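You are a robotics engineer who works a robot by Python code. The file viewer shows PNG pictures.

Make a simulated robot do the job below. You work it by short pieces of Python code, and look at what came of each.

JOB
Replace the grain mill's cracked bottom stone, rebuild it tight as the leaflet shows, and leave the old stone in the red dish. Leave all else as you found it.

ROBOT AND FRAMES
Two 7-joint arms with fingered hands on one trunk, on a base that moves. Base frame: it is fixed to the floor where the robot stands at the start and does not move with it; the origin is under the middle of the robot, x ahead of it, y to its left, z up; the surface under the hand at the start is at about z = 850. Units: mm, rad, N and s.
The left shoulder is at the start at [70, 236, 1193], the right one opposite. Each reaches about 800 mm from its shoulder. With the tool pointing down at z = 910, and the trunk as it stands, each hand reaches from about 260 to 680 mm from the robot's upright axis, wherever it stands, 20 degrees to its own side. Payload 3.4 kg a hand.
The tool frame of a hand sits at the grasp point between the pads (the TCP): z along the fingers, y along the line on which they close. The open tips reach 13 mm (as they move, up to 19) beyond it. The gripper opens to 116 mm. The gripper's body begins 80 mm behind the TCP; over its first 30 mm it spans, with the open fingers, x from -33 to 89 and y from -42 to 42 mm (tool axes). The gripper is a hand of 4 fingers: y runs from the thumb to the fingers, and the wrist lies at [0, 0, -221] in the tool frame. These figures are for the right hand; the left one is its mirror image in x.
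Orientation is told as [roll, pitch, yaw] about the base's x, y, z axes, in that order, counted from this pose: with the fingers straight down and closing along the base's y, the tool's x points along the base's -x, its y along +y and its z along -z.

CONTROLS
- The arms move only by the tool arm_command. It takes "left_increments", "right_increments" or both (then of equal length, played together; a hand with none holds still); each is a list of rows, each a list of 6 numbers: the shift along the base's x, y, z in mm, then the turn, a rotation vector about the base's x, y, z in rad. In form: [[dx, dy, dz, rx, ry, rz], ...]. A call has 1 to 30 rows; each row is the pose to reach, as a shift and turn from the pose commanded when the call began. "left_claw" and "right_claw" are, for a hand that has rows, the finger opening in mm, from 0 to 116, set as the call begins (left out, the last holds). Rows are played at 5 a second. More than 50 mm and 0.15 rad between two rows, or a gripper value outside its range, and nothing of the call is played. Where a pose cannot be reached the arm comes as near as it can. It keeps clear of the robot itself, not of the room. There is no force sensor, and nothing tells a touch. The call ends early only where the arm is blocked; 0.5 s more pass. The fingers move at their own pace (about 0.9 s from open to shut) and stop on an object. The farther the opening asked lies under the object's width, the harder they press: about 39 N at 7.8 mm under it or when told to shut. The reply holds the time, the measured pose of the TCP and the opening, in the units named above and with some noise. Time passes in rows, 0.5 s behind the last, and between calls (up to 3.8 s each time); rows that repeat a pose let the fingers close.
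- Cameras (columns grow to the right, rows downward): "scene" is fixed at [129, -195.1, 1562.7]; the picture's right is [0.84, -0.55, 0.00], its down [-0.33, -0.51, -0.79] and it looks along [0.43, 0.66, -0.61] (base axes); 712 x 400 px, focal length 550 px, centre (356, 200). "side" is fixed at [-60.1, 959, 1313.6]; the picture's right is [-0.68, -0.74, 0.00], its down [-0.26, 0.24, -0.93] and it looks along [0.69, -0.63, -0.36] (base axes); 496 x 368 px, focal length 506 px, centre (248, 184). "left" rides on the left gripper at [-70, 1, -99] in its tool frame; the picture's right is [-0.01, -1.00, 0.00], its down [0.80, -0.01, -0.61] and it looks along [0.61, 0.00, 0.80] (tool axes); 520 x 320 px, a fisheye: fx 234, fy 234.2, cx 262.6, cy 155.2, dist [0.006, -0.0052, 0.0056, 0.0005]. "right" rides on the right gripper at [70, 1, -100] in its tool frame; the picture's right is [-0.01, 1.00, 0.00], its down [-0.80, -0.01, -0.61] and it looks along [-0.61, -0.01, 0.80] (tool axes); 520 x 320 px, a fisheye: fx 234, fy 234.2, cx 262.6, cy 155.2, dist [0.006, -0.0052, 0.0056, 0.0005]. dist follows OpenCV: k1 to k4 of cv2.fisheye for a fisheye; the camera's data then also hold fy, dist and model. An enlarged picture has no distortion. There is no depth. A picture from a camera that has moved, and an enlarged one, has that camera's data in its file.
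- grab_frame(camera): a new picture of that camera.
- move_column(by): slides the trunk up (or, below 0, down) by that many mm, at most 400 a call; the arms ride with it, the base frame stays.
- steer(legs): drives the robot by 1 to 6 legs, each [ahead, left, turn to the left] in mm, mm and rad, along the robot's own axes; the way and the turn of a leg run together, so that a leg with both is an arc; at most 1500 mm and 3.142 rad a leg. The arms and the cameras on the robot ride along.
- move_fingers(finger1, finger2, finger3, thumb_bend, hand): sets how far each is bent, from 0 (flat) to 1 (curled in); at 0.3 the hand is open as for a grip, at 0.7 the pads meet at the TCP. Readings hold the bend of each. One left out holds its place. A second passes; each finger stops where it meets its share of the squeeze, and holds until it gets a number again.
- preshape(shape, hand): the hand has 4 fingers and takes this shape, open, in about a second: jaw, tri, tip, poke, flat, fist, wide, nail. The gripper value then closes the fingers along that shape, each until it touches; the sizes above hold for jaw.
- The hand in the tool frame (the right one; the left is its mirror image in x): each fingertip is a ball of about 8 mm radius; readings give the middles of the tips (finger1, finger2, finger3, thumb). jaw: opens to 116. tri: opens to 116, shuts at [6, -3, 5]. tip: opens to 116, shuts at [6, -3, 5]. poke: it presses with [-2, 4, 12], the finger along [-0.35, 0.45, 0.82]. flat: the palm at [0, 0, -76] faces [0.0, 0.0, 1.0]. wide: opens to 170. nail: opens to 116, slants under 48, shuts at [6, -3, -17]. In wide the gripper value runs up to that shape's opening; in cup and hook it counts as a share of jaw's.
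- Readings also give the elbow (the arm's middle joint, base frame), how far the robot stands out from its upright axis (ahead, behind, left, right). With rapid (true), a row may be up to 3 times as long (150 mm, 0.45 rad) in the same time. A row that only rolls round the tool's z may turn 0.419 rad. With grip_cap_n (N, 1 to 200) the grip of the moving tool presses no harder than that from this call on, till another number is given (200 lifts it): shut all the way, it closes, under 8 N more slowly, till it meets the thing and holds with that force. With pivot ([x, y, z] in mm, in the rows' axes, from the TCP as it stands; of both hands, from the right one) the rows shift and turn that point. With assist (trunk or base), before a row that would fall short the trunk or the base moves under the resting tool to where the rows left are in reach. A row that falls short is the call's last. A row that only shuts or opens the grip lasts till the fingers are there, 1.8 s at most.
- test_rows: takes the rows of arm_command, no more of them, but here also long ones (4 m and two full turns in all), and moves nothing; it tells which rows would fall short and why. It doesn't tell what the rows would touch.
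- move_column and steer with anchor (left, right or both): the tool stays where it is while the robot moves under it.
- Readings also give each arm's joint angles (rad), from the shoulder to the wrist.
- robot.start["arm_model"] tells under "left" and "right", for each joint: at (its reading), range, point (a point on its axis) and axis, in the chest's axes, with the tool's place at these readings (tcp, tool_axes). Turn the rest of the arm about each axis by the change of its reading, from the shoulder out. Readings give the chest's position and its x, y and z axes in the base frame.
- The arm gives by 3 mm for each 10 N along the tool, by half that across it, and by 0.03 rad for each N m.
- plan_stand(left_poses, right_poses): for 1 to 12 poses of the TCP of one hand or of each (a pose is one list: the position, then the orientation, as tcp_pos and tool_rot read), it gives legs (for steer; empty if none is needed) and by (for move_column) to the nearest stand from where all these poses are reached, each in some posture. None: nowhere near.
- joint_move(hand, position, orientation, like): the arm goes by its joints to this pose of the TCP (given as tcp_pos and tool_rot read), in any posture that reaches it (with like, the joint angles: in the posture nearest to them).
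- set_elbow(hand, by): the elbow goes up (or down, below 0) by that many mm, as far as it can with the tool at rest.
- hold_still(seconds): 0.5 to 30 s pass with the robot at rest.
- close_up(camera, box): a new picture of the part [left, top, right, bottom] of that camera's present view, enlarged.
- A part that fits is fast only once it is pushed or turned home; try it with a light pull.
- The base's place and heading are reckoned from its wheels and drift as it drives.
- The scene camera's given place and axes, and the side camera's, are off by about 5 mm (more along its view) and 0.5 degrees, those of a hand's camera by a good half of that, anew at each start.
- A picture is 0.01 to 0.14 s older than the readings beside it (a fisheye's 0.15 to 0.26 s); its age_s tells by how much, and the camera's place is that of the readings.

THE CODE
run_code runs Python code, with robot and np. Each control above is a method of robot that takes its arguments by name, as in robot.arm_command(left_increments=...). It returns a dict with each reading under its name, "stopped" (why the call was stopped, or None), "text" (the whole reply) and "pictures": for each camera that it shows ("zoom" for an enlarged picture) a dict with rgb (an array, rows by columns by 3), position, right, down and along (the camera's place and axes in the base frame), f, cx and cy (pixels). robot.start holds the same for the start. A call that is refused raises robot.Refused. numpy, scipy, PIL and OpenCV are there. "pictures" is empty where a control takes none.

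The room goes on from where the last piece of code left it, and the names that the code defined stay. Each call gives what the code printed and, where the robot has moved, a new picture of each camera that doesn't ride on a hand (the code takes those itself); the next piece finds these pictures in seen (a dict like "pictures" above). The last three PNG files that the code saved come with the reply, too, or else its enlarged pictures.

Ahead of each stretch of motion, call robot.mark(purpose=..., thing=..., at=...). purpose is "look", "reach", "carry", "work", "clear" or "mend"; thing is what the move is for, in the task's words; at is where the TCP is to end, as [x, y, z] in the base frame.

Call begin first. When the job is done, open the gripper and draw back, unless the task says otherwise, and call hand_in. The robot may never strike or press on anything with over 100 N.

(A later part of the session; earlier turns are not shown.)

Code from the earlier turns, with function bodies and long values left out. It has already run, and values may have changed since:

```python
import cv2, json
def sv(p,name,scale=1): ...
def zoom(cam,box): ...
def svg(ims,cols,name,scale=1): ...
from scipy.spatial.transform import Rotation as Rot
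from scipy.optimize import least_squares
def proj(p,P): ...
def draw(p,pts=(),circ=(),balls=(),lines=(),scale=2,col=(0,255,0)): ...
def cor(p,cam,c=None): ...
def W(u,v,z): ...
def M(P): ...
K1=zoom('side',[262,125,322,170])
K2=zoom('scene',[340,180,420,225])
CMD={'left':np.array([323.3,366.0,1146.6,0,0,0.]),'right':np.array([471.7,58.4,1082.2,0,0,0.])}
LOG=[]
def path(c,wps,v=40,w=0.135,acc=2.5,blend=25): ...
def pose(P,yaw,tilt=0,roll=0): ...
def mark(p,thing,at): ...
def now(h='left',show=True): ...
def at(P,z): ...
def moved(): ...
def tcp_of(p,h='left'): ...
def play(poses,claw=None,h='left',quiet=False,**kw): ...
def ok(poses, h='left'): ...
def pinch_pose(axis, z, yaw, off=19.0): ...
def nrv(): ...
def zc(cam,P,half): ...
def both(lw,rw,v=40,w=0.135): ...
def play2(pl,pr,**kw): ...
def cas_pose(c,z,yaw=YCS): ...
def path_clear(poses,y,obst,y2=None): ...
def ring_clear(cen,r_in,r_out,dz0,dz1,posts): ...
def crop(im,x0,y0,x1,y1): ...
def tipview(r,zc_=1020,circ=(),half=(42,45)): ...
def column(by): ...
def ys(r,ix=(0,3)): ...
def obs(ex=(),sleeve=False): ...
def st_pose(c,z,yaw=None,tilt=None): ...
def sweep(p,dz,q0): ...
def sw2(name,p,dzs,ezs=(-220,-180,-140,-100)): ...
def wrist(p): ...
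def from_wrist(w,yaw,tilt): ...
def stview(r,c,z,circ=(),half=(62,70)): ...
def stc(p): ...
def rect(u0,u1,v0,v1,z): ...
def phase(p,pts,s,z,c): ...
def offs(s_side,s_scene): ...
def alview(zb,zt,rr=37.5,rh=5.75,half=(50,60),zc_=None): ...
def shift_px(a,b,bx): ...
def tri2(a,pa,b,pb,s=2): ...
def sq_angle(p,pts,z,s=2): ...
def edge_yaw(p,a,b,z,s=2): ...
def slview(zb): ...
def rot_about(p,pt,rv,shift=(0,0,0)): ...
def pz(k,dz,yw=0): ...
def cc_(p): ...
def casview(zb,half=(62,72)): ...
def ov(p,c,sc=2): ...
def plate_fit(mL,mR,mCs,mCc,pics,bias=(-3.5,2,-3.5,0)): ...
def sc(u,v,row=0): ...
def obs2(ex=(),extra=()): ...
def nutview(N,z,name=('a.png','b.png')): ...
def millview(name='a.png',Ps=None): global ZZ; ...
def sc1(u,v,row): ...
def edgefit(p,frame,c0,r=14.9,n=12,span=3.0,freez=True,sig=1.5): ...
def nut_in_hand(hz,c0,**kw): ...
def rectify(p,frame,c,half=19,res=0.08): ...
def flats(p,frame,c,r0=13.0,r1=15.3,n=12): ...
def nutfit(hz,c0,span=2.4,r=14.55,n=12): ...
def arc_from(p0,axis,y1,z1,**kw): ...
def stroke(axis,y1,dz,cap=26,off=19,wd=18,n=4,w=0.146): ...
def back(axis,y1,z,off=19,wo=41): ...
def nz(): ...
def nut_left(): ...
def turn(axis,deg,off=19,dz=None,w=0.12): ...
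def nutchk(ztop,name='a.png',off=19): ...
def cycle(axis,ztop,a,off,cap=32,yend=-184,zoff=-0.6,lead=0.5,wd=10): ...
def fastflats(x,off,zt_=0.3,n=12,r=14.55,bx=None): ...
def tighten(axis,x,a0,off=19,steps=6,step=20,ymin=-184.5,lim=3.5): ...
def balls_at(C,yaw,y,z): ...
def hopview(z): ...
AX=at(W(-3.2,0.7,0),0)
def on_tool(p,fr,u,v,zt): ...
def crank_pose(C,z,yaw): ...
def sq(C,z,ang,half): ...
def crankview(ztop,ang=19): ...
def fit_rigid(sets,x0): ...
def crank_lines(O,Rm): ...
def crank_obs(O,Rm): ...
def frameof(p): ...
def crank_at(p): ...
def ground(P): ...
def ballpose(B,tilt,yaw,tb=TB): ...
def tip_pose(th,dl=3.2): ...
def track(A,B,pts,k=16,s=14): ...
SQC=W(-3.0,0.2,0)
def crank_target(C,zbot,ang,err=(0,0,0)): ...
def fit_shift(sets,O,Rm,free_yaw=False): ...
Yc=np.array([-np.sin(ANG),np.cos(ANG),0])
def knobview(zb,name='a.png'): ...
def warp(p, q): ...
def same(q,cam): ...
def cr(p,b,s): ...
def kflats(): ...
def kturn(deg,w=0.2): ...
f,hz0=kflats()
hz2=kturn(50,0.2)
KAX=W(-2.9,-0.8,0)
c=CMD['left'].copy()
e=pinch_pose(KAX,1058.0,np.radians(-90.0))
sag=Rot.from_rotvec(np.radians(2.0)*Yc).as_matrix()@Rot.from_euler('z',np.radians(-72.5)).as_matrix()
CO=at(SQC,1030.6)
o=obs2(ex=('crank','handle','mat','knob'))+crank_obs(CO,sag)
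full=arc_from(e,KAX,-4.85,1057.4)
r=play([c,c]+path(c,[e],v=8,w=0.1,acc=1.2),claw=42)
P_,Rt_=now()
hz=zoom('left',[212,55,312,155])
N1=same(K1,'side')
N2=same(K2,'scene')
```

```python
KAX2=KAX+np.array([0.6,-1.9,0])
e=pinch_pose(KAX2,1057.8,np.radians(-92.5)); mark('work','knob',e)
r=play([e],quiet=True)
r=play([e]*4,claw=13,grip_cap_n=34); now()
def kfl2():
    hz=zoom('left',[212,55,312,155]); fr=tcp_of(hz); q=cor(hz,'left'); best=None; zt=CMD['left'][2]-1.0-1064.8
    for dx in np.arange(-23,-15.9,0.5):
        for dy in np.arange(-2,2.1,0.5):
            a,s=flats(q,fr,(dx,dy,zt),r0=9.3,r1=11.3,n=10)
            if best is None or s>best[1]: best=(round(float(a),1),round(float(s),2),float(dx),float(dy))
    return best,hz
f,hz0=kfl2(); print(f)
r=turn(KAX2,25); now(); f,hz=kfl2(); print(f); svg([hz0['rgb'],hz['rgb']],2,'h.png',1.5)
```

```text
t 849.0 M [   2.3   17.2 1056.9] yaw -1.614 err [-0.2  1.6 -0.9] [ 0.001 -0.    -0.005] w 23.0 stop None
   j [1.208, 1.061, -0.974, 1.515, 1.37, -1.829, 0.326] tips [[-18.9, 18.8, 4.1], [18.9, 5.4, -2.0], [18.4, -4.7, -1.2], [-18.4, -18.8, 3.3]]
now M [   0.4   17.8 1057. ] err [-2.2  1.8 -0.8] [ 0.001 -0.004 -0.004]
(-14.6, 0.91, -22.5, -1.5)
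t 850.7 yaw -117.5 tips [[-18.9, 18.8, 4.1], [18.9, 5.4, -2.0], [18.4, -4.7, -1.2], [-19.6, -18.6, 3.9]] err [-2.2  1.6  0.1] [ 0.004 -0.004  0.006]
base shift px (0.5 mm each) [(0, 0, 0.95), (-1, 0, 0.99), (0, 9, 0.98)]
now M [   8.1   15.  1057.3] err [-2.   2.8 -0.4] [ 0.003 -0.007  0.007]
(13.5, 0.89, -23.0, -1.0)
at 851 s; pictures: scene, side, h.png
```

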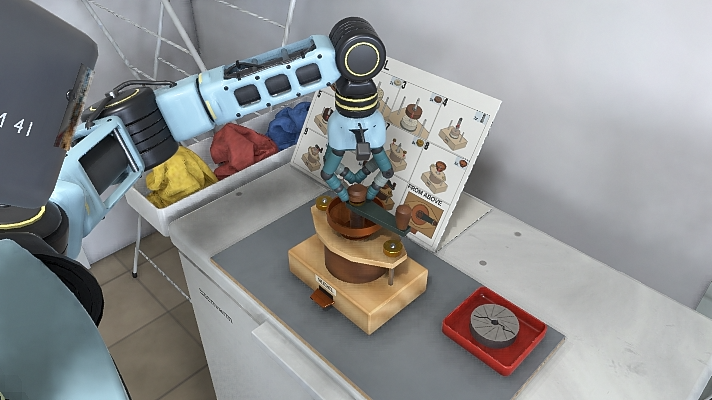

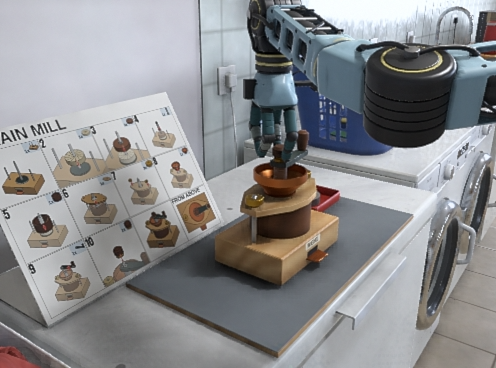

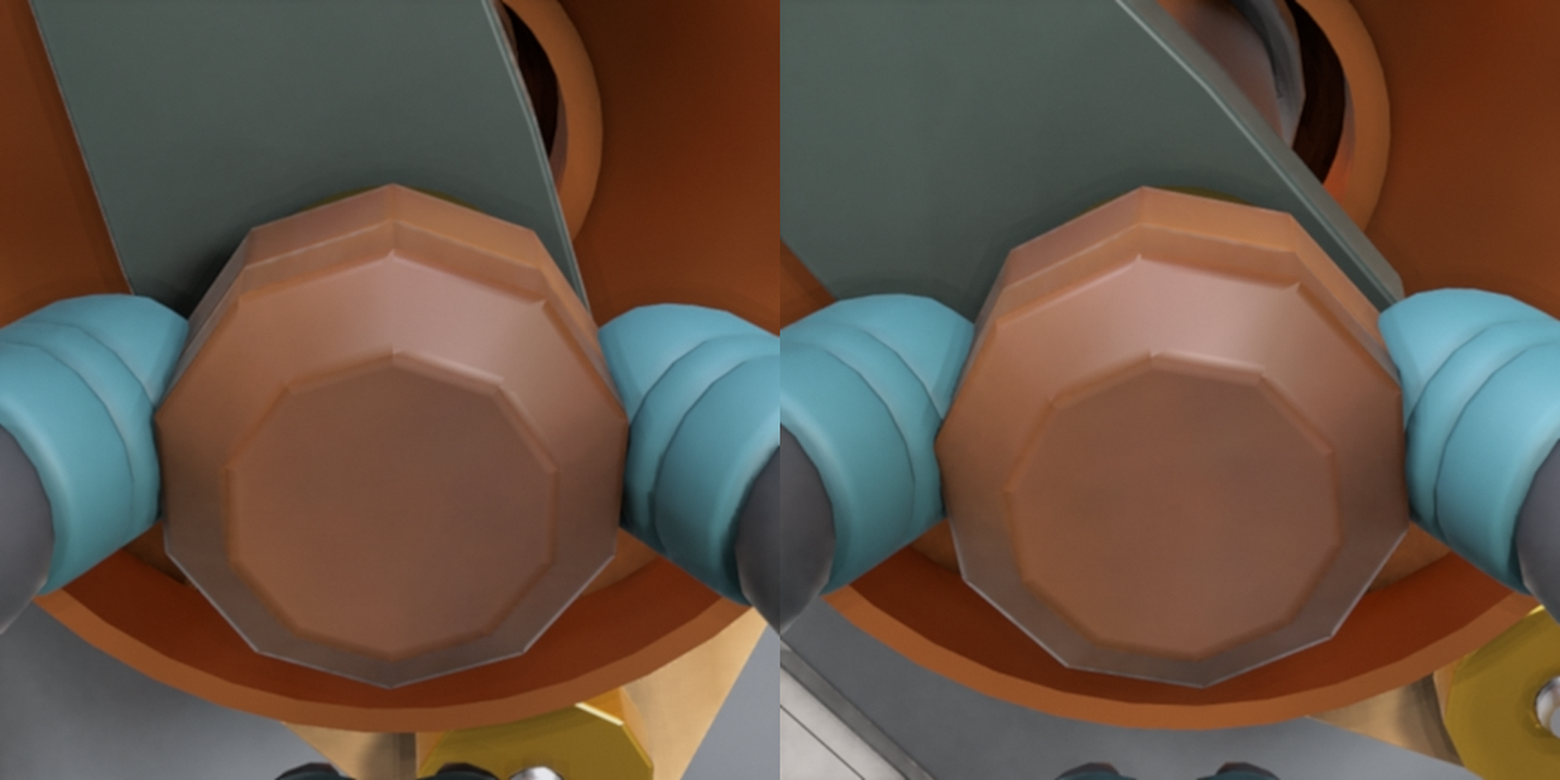

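```python
for i,(cm,hh,rr) in enumerate(LOG):
    m=M(cm[:3])
    if hh=='left' and 985<m[2]<1003 and abs(m[1])>55 and rr['clock']>520 and rr['left_gripper_width']<30:
        er=(Rot.from_euler('xyz',rr['left_tool_rot'])*Rot.from_euler('xyz',cm[3:]).inv()).as_rotvec()
        print(i,rr['clock'],m[1].round(0),round(np.degrees(cm[5])),er[2].round(3),rr['left_fingertips'][0],rr['left_fingertips'][3])
r=turn(KAX2,15); now(); f,hz2=kfl2(); print(f); svg([hz['rgb'],hz2['rgb']],2,'h.png',1.5)
```

```text
176 529.1 77.0 -175 -0.004 [-19.3, 19.2, 4.9] [-18.9, -17.4, 3.4]
177 530.0 74.0 -184 0.0 [-19.3, 19.2, 4.9] [-19.0, -19.3, 4.2]
179 541.7 77.0 -175 -0.002 [-19.3, 20.0, 4.1] [-18.7, -19.0, 5.6]
180 542.6 74.0 -184 0.003 [-19.0, 18.8, 3.6] [-18.7, -19.0, 5.6]
182 554.0 74.0 -182 -0.0 [-18.9, 19.6, 3.3] [-19.4, -18.8, 3.4]
183 554.9 74.0 -184 -0.001 [-18.9, 19.6, 3.3] [-19.4, -18.8, 3.4]
185 563.1 89.0 -22 -0.002 [-18.7, 18.4, 3.3] [-18.6, -18.5, 3.6]
186 564.5 92.0 -34 0.002 [-18.7, 18.4, 3.3] [-18.6, -18.5, 3.6]
187 565.8 95.0 -54 0.003 [-18.7, 18.4, 3.3] [-18.6, -18.5, 3.6]
188 567.2 97.0 -74 0.002 [-18.7, 18.4, 3.3] [-18.6, -18.5, 3.6]
189 568.8 96.0 -94 0.002 [-18.7, 18.4, 3.3] [-18.6, -18.5, 3.6]
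190 570.3 93.0 -114 -0.002 [-18.7, 18.4, 3.3] [-18.6, -18.5, 3.6]
191 571.9 89.0 -134 -0.002 [-18.7, 18.4, 3.3] [-18.6, -18.5, 3.6]
192 573.4 84.0 -150 -0.003 [-18.7, 18.4, 3.3] [-18.9, -20.1, 4.3]
193 574.8 79.0 -166 -0.001 [-18.7, 18.4, 3.3] [-18.9, -20.1, 4.3]
194 576.2 73.0 -182 -0.003 [-18.7, 18.4, 3.3] [-18.9, -20.1, 4.3]
201 591.9 -76.0 16 -0.002 [-18.5, 3.1, -1.6] [-18.2, -9.9, 0.7]
202 597.7 -72.0 -184 -0.001 [-19.2, 3.0, -2.2] [-18.3, -9.4, 1.3]
204 609.4 -73.0 -182 -0.001 [-19.2, 2.6, -0.9] [-18.9, -10.3, 0.9]
205 610.2 -72.0 -184 0.005 [-19.2, 2.6, -0.9] [-18.9, -10.3, 0.9]
207 616.1 -75.0 18 -0.001 [-19.3, 3.2, -1.9] [-19.1, -8.9, -0.8]
208 622.0 -72.0 -184 -0.003 [-19.0, 17.5, 4.4] [-18.9, -16.7, 5.2]
210 631.3 -79.0 7 -0.004 [-19.3, 3.1, -3.6] [-18.9, -6.7, -1.0]
211 638.4 -72.0 -184 -0.003 [-19.3, 3.1, -3.6] [-18.9, -6.7, -1.0]
213 652.7 -71.0 31 0.002 [-19.0, 1.3, -3.3] [-18.2, -7.7, -0.4]
214 656.7 -96.0 -69 -0.002 [-19.0, 1.3, -3.3] [-18.2, -7.7, -0.4]
215 661.7 -96.0 -92 -0.005 [-19.0, 1.3, -3.3] [-18.2, -7.7, -0.4]
216 665.2 -92.0 -115 -0.002 [-19.0, 1.3, -3.3] [-18.2, -7.7, -0.4]
217 668.0 -87.0 -138 -0.007 [-19.0, 1.3, -3.3] [-18.2, -7.7, -0.4]
218 671.5 -79.0 -161 -0.002 [-19.0, 1.3, -3.3] [-18.2, -7.7, -0.4]
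219 674.5 -72.0 -184 -0.002 [-19.0, 1.3, -3.3] [-18.2, -7.7, -0.4]
221 686.9 -96.0 -64 -0.001 [-18.9, 2.3, -0.6] [-18.3, -6.2, 0.2]
222 688.3 -96.0 -79 -0.001 [-18.9, 2.3, -0.6] [-18.3, -6.2, 0.2]
223 689.6 -95.0 -94 0.003 [-18.9, 2.3, -0.6] [-18.3, -6.2, 0.2]
224 690.8 -93.0 -109 -0.001 [-18.9, 2.3, -0.6] [-18.3, -6.2, 0.2]
225 692.0 -90.0 -124 0.004 [-18.9, 2.3, -0.6] [-18.3, -6.2, 0.2]
226 693.2 -86.0 -139 0.006 [-18.9, 2.3, -0.6] [-18.3, -6.2, 0.2]
227 694.4 -82.0 -154 0.007 [-18.9, 2.3, -0.6] [-18.3, -6.2, 0.2]
228 695.7 -77.0 -169 0.008 [-18.9, 2.3, -0.6] [-18.3, -6.2, 0.2]
229 697.0 -72.0 -184 0.011 [-18.9, 2.3, -0.6] [-18.3, -6.2, 0.2]
231 703.0 96.0 -55 -0.005 [-19.1, 18.0, 4.0] [-19.5, -18.3, 2.0]
232 704.4 98.0 -75 0.001 [-19.1, 18.0, 4.0] [-19.5, -18.3, 2.0]
233 705.8 97.0 -95 0.004 [-19.1, 18.0, 4.0] [-19.5, -18.3, 2.0]
234 707.3 94.0 -115 0.002 [-19.1, 18.0, 4.0] [-19.5, -18.3, 2.0]
235 709.0 89.0 -135 0.005 [-19.1, 18.0, 4.0] [-19.5, -18.3, 2.0]
236 710.4 84.0 -151 0.005 [-19.1, 18.0, 4.0] [-19.5, -18.3, 2.0]
237 711.9 79.0 -168 0.007 [-19.1, 18.0, 4.0] [-19.5, -18.3, 2.0]
238 713.3 74.0 -184 0.011 [-19.1, 18.0, 4.0] [-19.5, -18.3, 2.0]
t 852.0 yaw -132.5 tips [[-18.9, 18.8, 4.1], [18.9, 5.4, -2.0], [18.4, -4.7, -1.2], [-19.7, -19.7, 4.5]] err [-1.2  2.6 -0.3] [ 0.001 -0.009  0.015]
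base shift px (0.5 mm each) [(0, 0, 0.94), (-1, 0, 0.99), (0, 10, 0.97)]
now M [  12.4   11.3 1057.1] err [-1.1  2.9 -0.6] [-0.001 -0.008  0.014]
(0.4, 0.74, -16.0, 2.0)
at 852 s; pictures: scene, side, h.png
```

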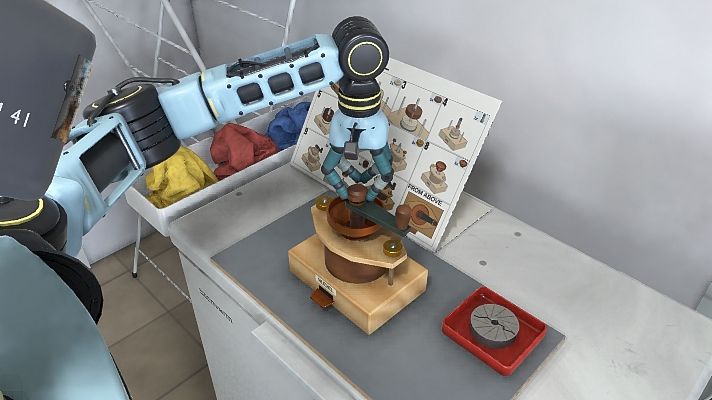

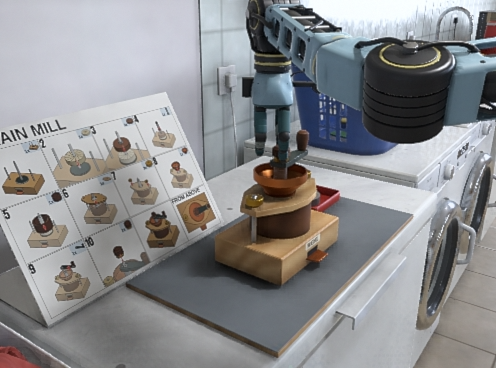

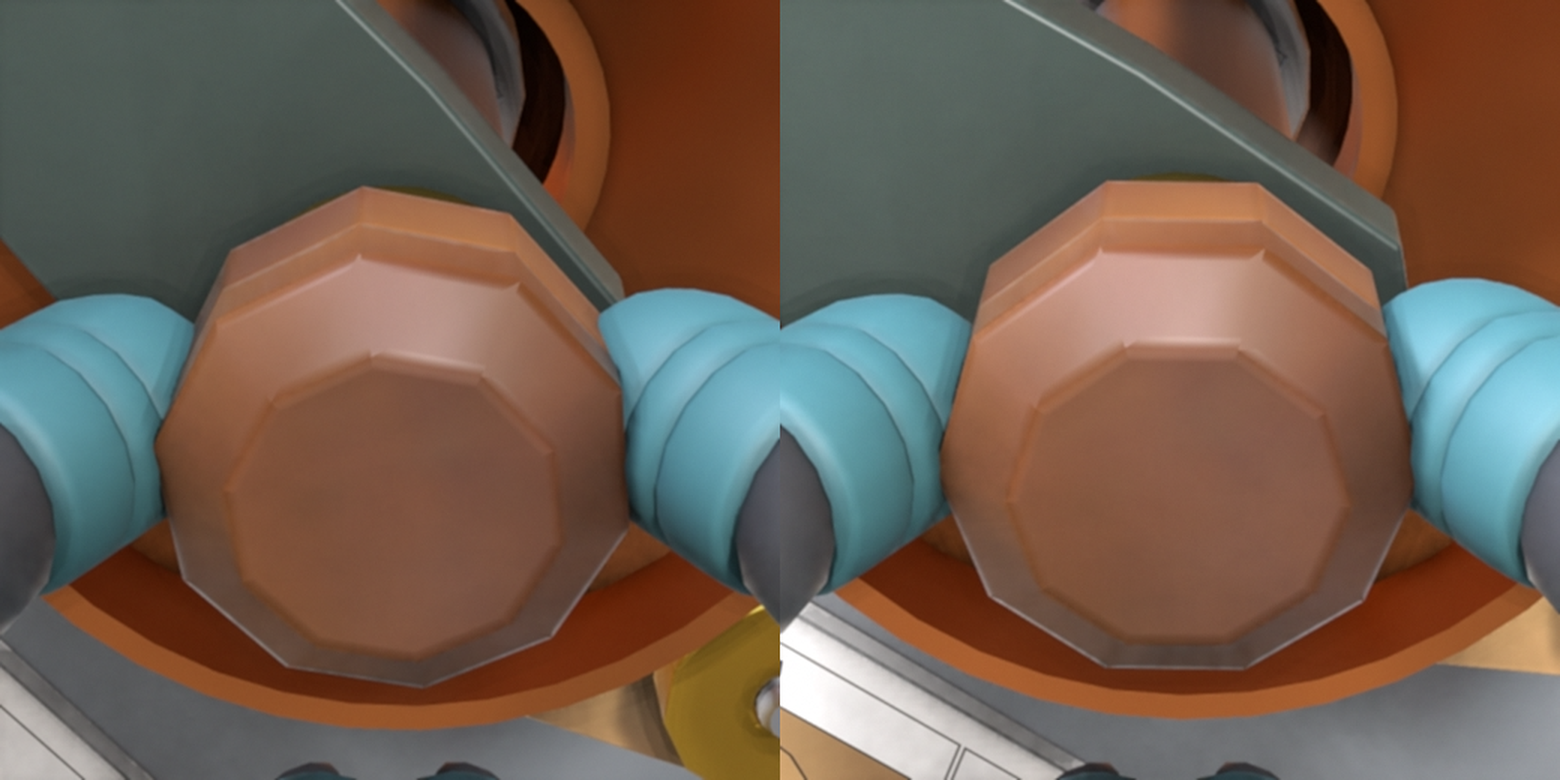

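```python
N1=same(K1,'side'); N2=same(K2,'scene')
svg([cr(K1,(50,140,250,368),4),cr(N1,(50,140,250,368),4)],2,'a.png'); svg([cr(K2,(50,20,300,250),3.6),cr(N2,(50,20,300,250),3.6)],2,'b.png')
svg([K1['rgb'],N1['rgb']],2,'c.png',1.8)
```

```text
at 852 s; pictures: a.png, b.png, c.png
```

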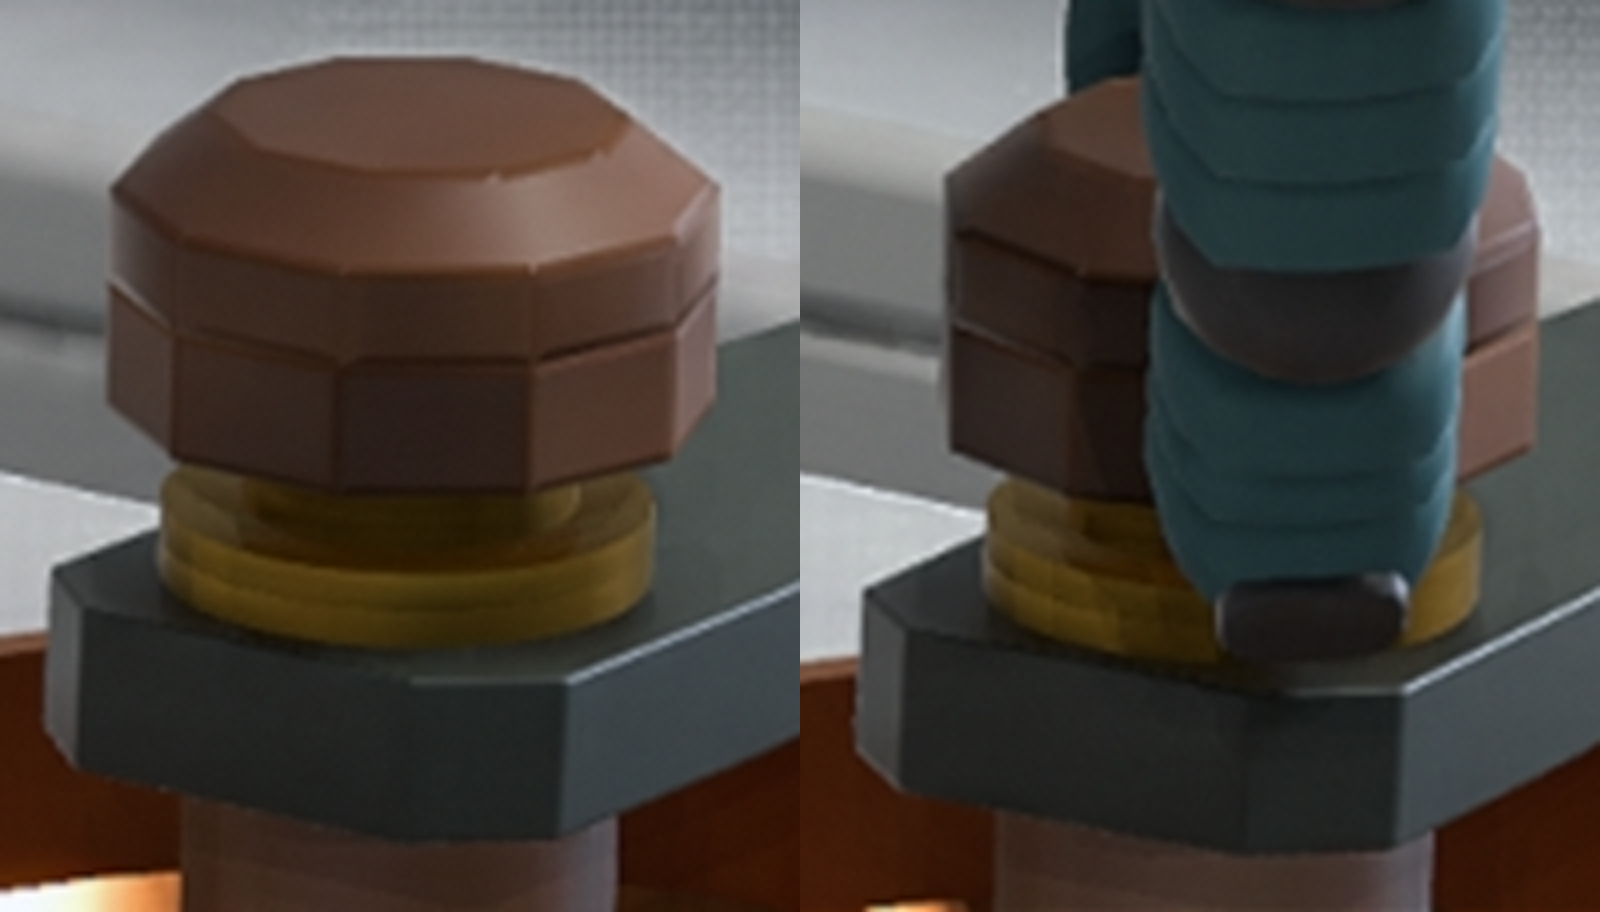

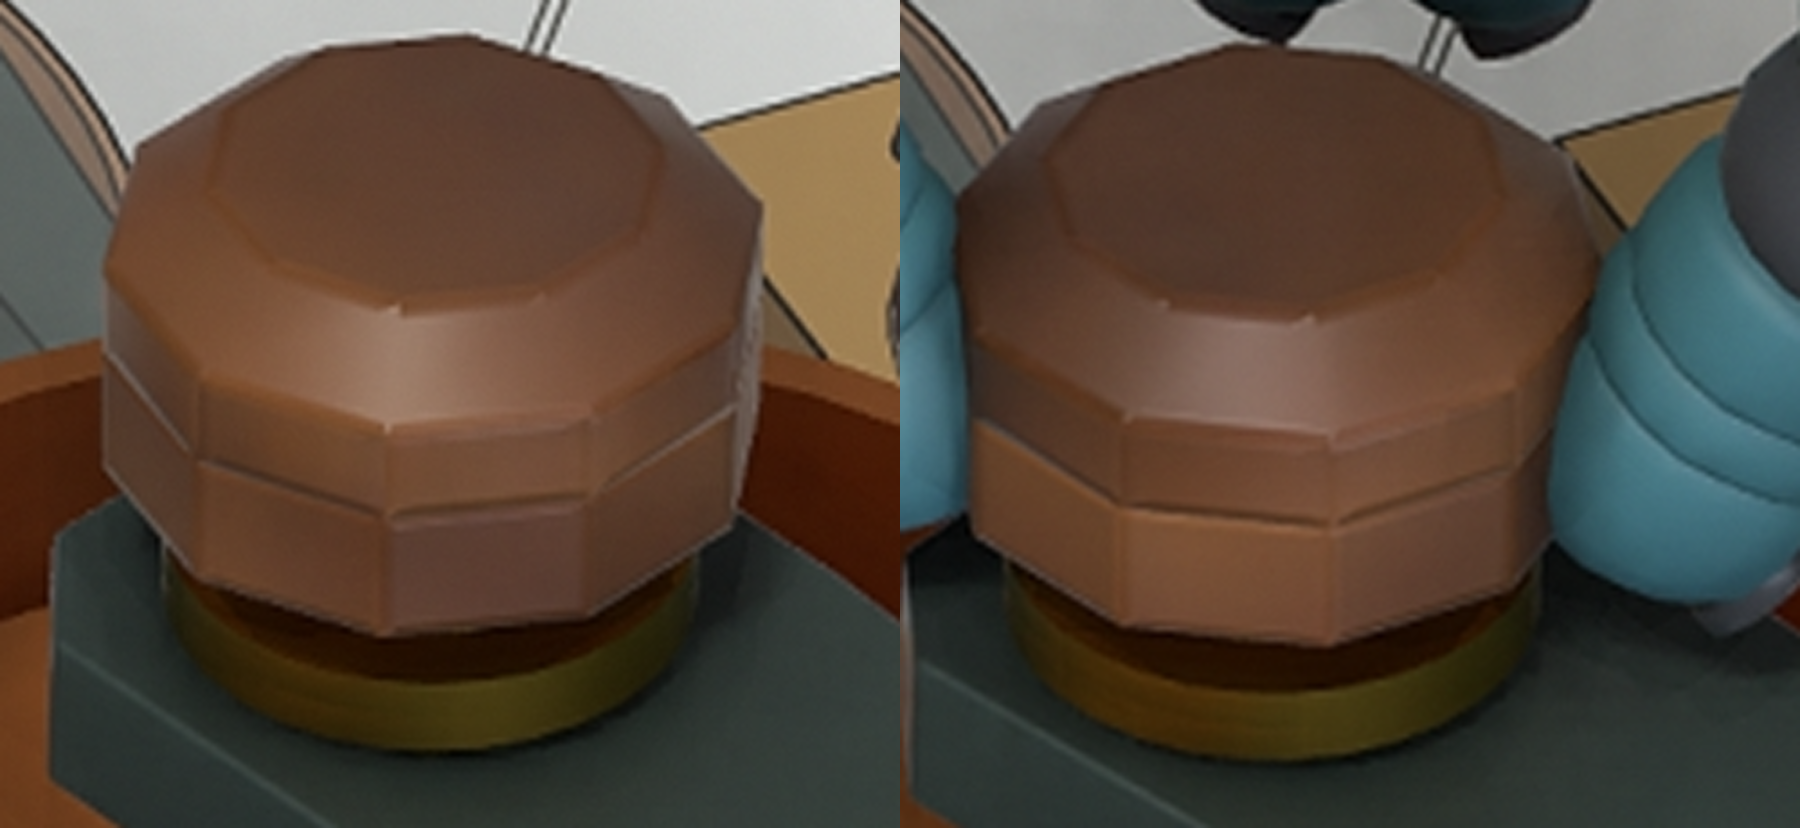

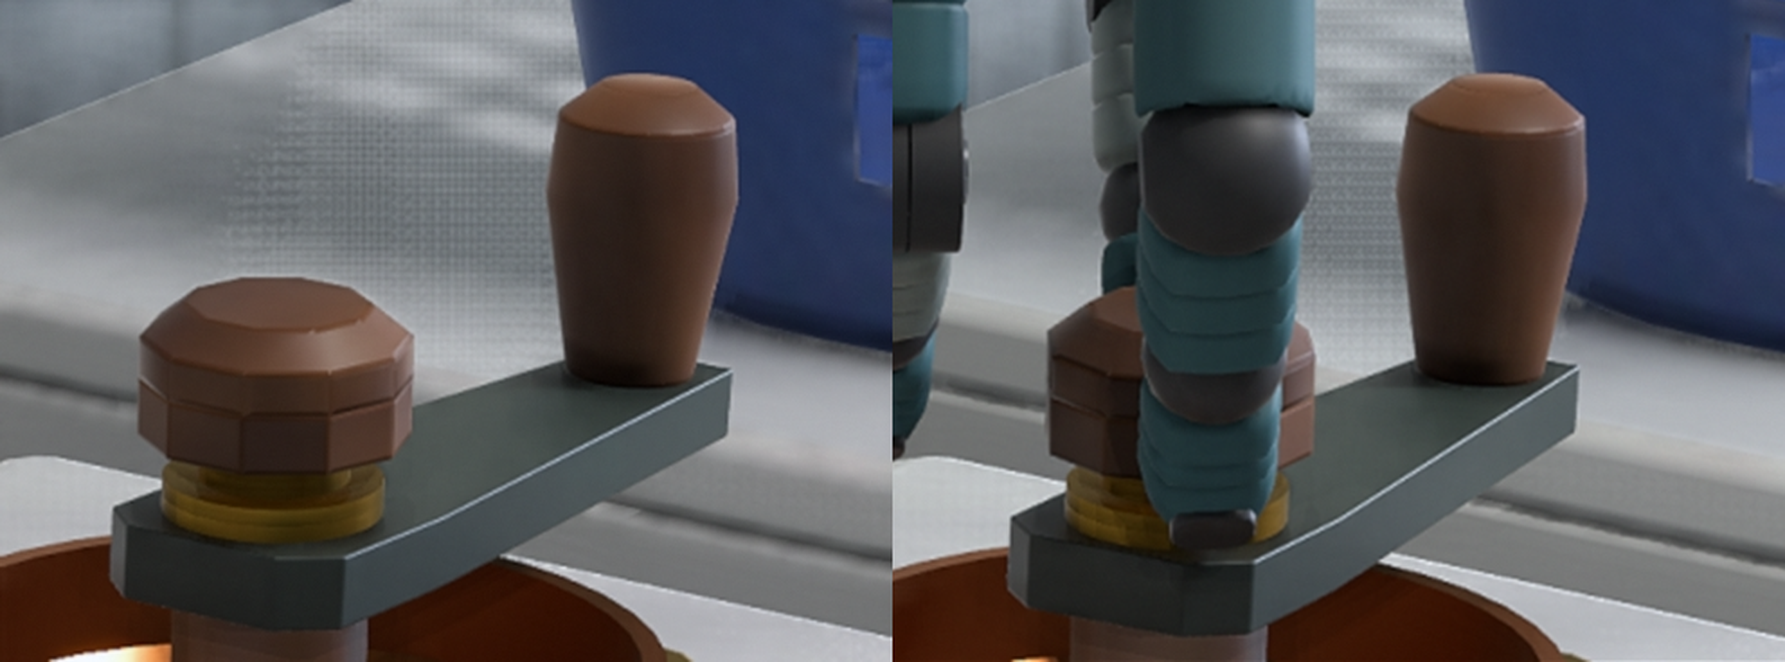

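```python
from scipy.ndimage import map_coordinates
def edgepts(p,C,r,z,angs,span=3.0,cam=None):
    # sub-pixel yellow/dark edge along the lower rim of the brass disc
    im=p['rgb'].astype(np.float32); g=cv2.GaussianBlur(im[...,0]+im[...,1]-2*im[...,2],(0,0),0.8)
    d=p['position']-C; a0=np.arctan2(d[1],d[0]); out=[]
    for t in np.radians(angs):
        P=lambda tt:proj(p,at(C,z)+r*np.array([np.cos(a0+tt),np.sin(a0+tt),0]))[0]
        q=P(t); tg=P(t+0.02)-P(t-0.02); n=np.array([tg[1],-tg[0]]); n/=np.linalg.norm(n); n=n if n[1]>0 else -n
        s=np.arange(-span,span+.01,0.1); v=map_coordinates(g,[q[1]+s*n[1]-0.5,q[0]+s*n[0]-0.5],order=3)
        dv_=-np.gradient(v); k=np.argmax(dv_); w=np.clip(dv_-0.6*dv_[k],0,None); s0=(w*s).sum()/w.sum()
        out.append((a0+t,q+s0*n,n))
    return out
def fitdisc(views,C0_):
    C=np.array(C0_,float)
    for it in range(3):
        E=[(p,edgepts(p,C,13.0,C[2],an,span=4 if it==0 else 2.5)) for p,an in views]
        def res(x): return np.array([ (proj(p,x[:3]+13.0*np.array([np.cos(t),np.sin(t),0]))[0]-q)@n for p,ee in E for t,q,n in ee])
        f=least_squares(res,C,loss='soft_l1',f_scale=0.3); C=f.x
    return C,np.sqrt((f.fun**2).mean())
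aS=list(range(-72,-9,4))+list(range(52,73,4)); aC=list(range(-70,71,4))
c1=cor(K1,'side'); c2=cor(K2,'scene'); C_o,e_o=fitdisc([(c1,aS),(c2,aC)],at(AX,1040)+[2.8,-0.9,0]); print('orig',M(C_o).round(2),e_o.round(2))
for k in range(3):
    N1=same(K1,'side'); N2=same(K2,'scene')
    C_n,e_n=fitdisc([(cor(N1,'side'),aS),(cor(N2,'scene'),aC)],at(AX,1040)); print('now',M(C_n).round(2),e_n.round(2))
svg([draw(c1,circ=[(C_o,13)],scale=3)[600:1000,200:700],draw(cor(N1,'side'),circ=[(C_n,13)],scale=3)[600:1000,200:700],draw(c2,circ=[(C_o,13)],scale=3)[400:800,220:720],draw(cor(N2,'scene'),circ=[(C_n,13)],scale=3)[400:800,220:720]],2,'a.png',1.4)
```

```text
orig [  -0.65   -0.63 1040.12] 0.21
now [  -3.22    0.85 1040.13] 0.24
now [  -3.22    0.85 1040.13] 0.23
now [  -3.22    0.85 1040.14] 0.21
at 852 s; pictures: a.png
```

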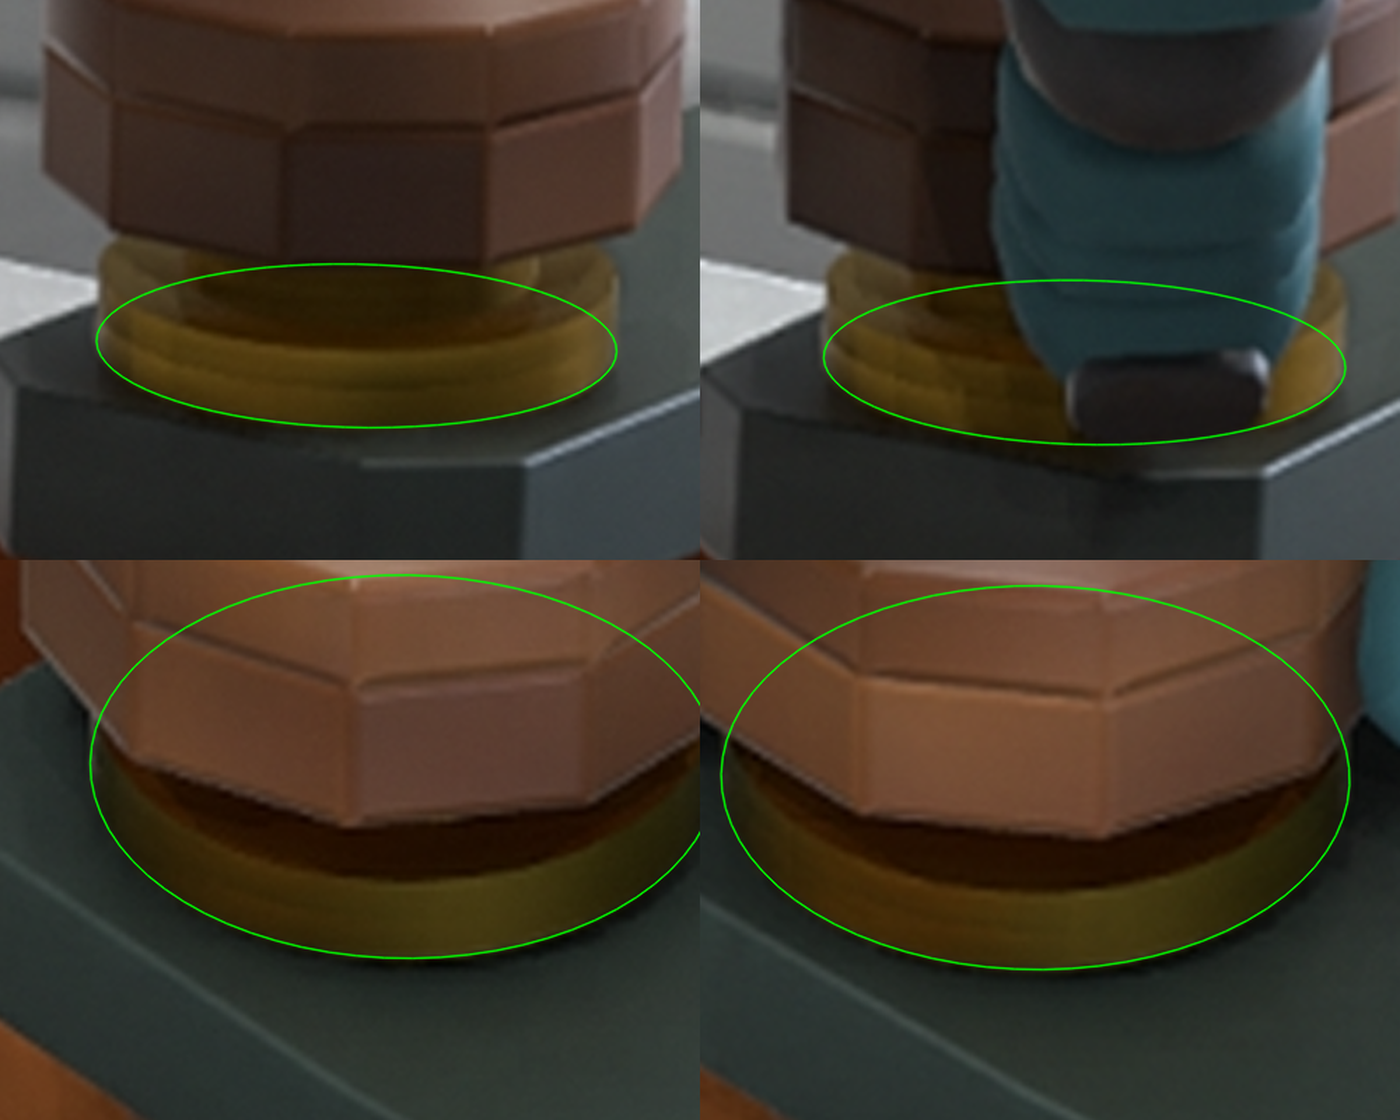

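```python
c=CMD['left'].copy(); up=c.copy(); up[2]=1088
e=pose(W(-175,150,1085),-1.2)
p=[c,c]+path(c,[(up,14),(e,45)],w=0.135,acc=2.0)
print(path_clear(p[2:],31,o)[:3]); assert path_clear(p[2:],31,o)[0][0]>4 and ok(p)
mark('clear','knob',e)
r=play(p,claw=50,grip_cap_n=200); moved()
N1=same(K1,'side'); N2=same(K2,'scene')
svg([K1['rgb'],N1['rgb']],2,'a.png',1.8); svg([K2['rgb'],N2['rgb']],2,'b.png',1.25)
aS2=list(range(-72,73,4))
print(M(fitdisc([(c1,aS2),(c2,aC)],C_o)[0]).round(2),M(fitdisc([(cor(N1,'side'),aS2),(cor(N2,'scene'),aC)],C_n)[0]).round(2))
```

```text
[(9.3, 'arm', 'tip'), (15.0, 'spindle', 'tip'), (15.4, 'sleeve', 'tip')]
t 856.3 M [-174.3  151.1 1083.8] yaw -1.200 err [ 0.5  1.2 -1.2] [ 0.005 -0.008 -0.005] w 49.6 stop None
   j [1.121, 1.977, -1.045, 2.093, 1.77, -1.569, 0.527] tips [[-18.9, 33.6, 3.5], [18.9, 32.8, 4.9], [19.4, -32.7, 4.3], [-19.0, -33.3, 4.0]]
base shift px (0.5 mm each) [(0, 0, 0.94), (-1, 0, 0.99), (0, 11, 0.97)]
[  -0.65   -0.62 1040.11] [  -3.23    0.86 1040.11]
at 856 s; pictures: scene, side, a.png, b.png
```

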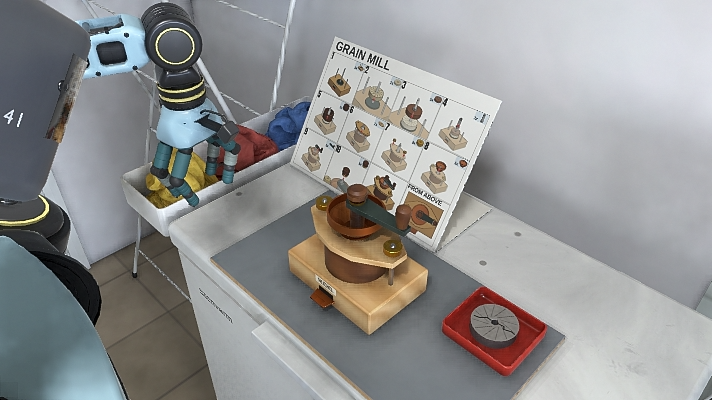

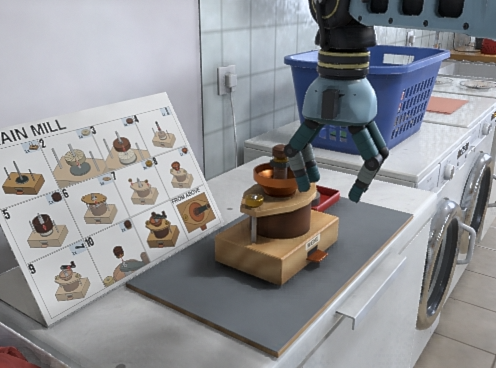

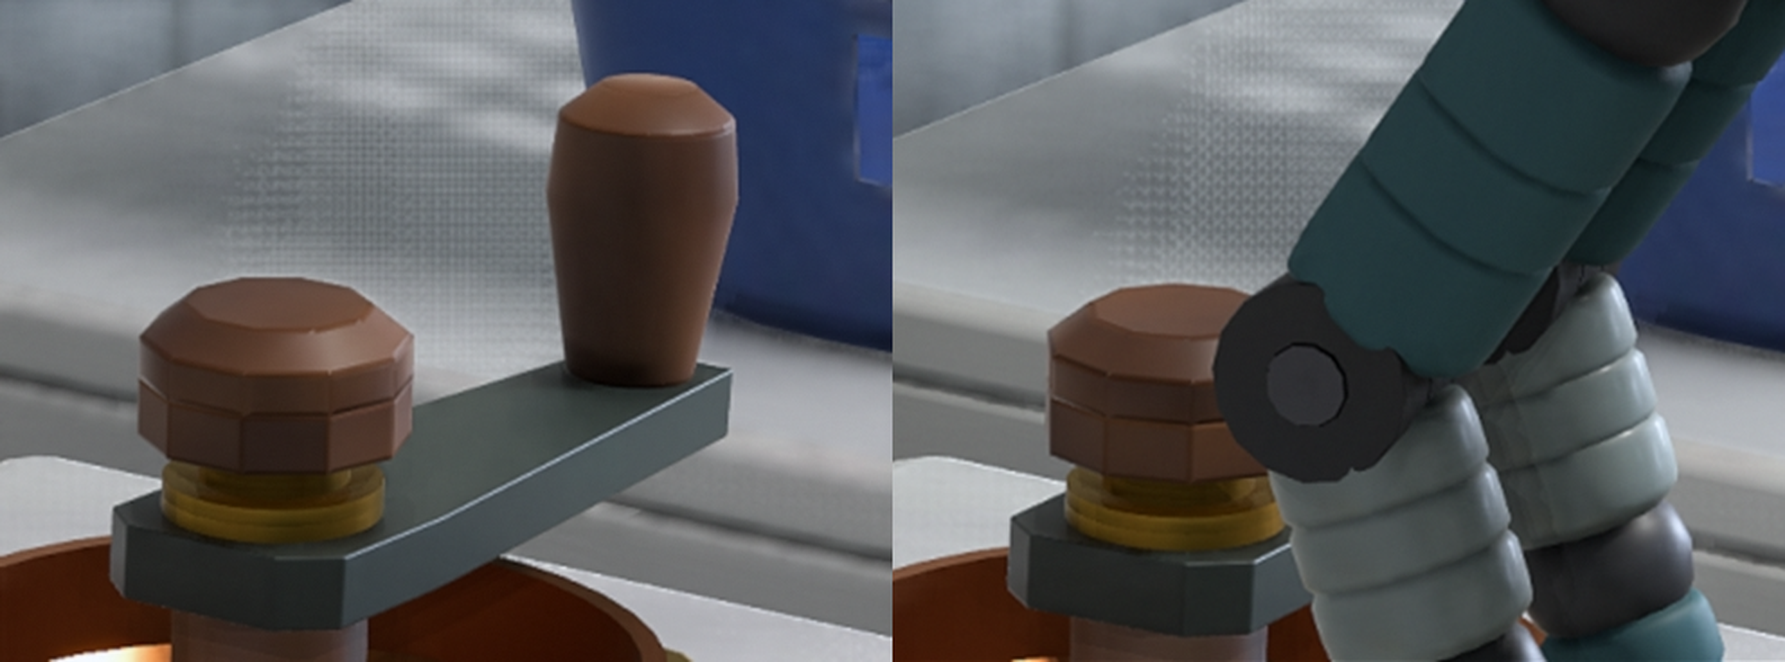

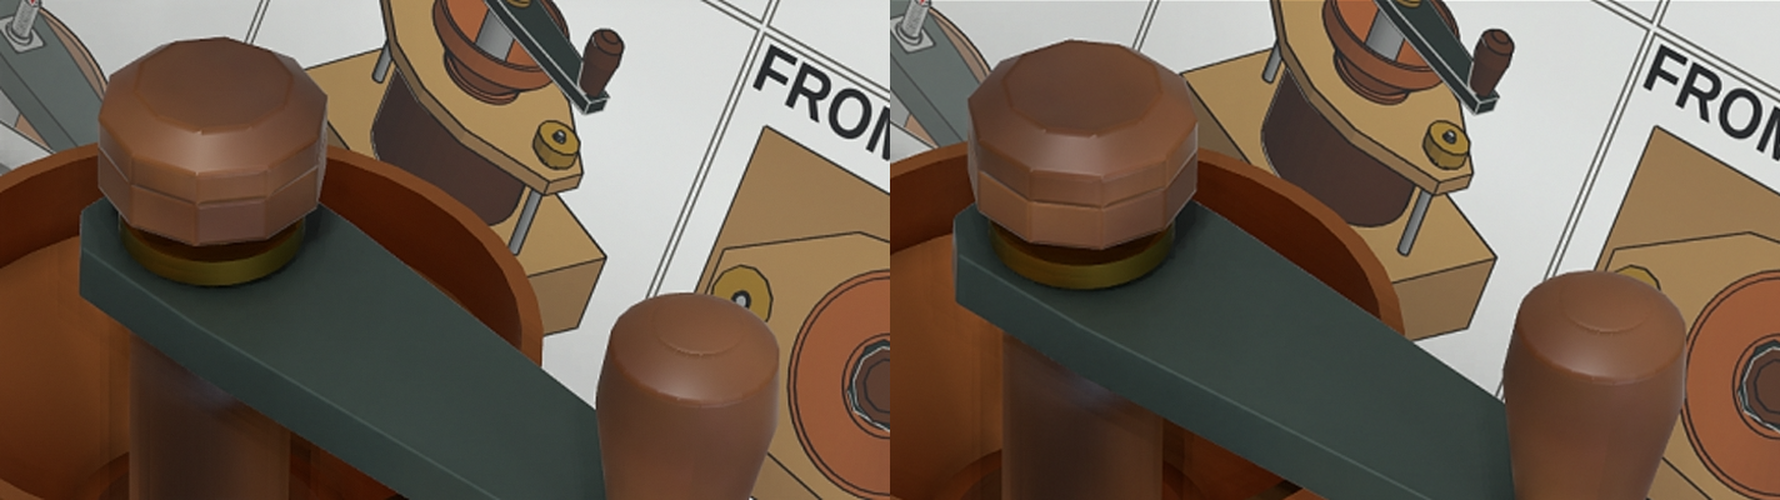

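```python
s0=robot.start['pictures']; nb=robot.grab_frame(camera='scene')['pictures']['scene']; na=robot.grab_frame(camera='side')['pictures']['side']
top=np.hstack([s0['scene']['rgb'],nb['rgb']]); bot=np.hstack([s0['side']['rgb'],na['rgb']]); bot=np.pad(bot,((0,0),(0,top.shape[1]-bot.shape[1]),(0,0)))
sv({'rgb':np.vstack([top,bot])},'a.png',1.3)
sv(zc('scene',W(20,-70,930),135),'b.png',2); sv(zc('side',W(0,40,960),85),'c.png',2)
```

```text
at 856 s; pictures: a.png, b.png, c.png
```

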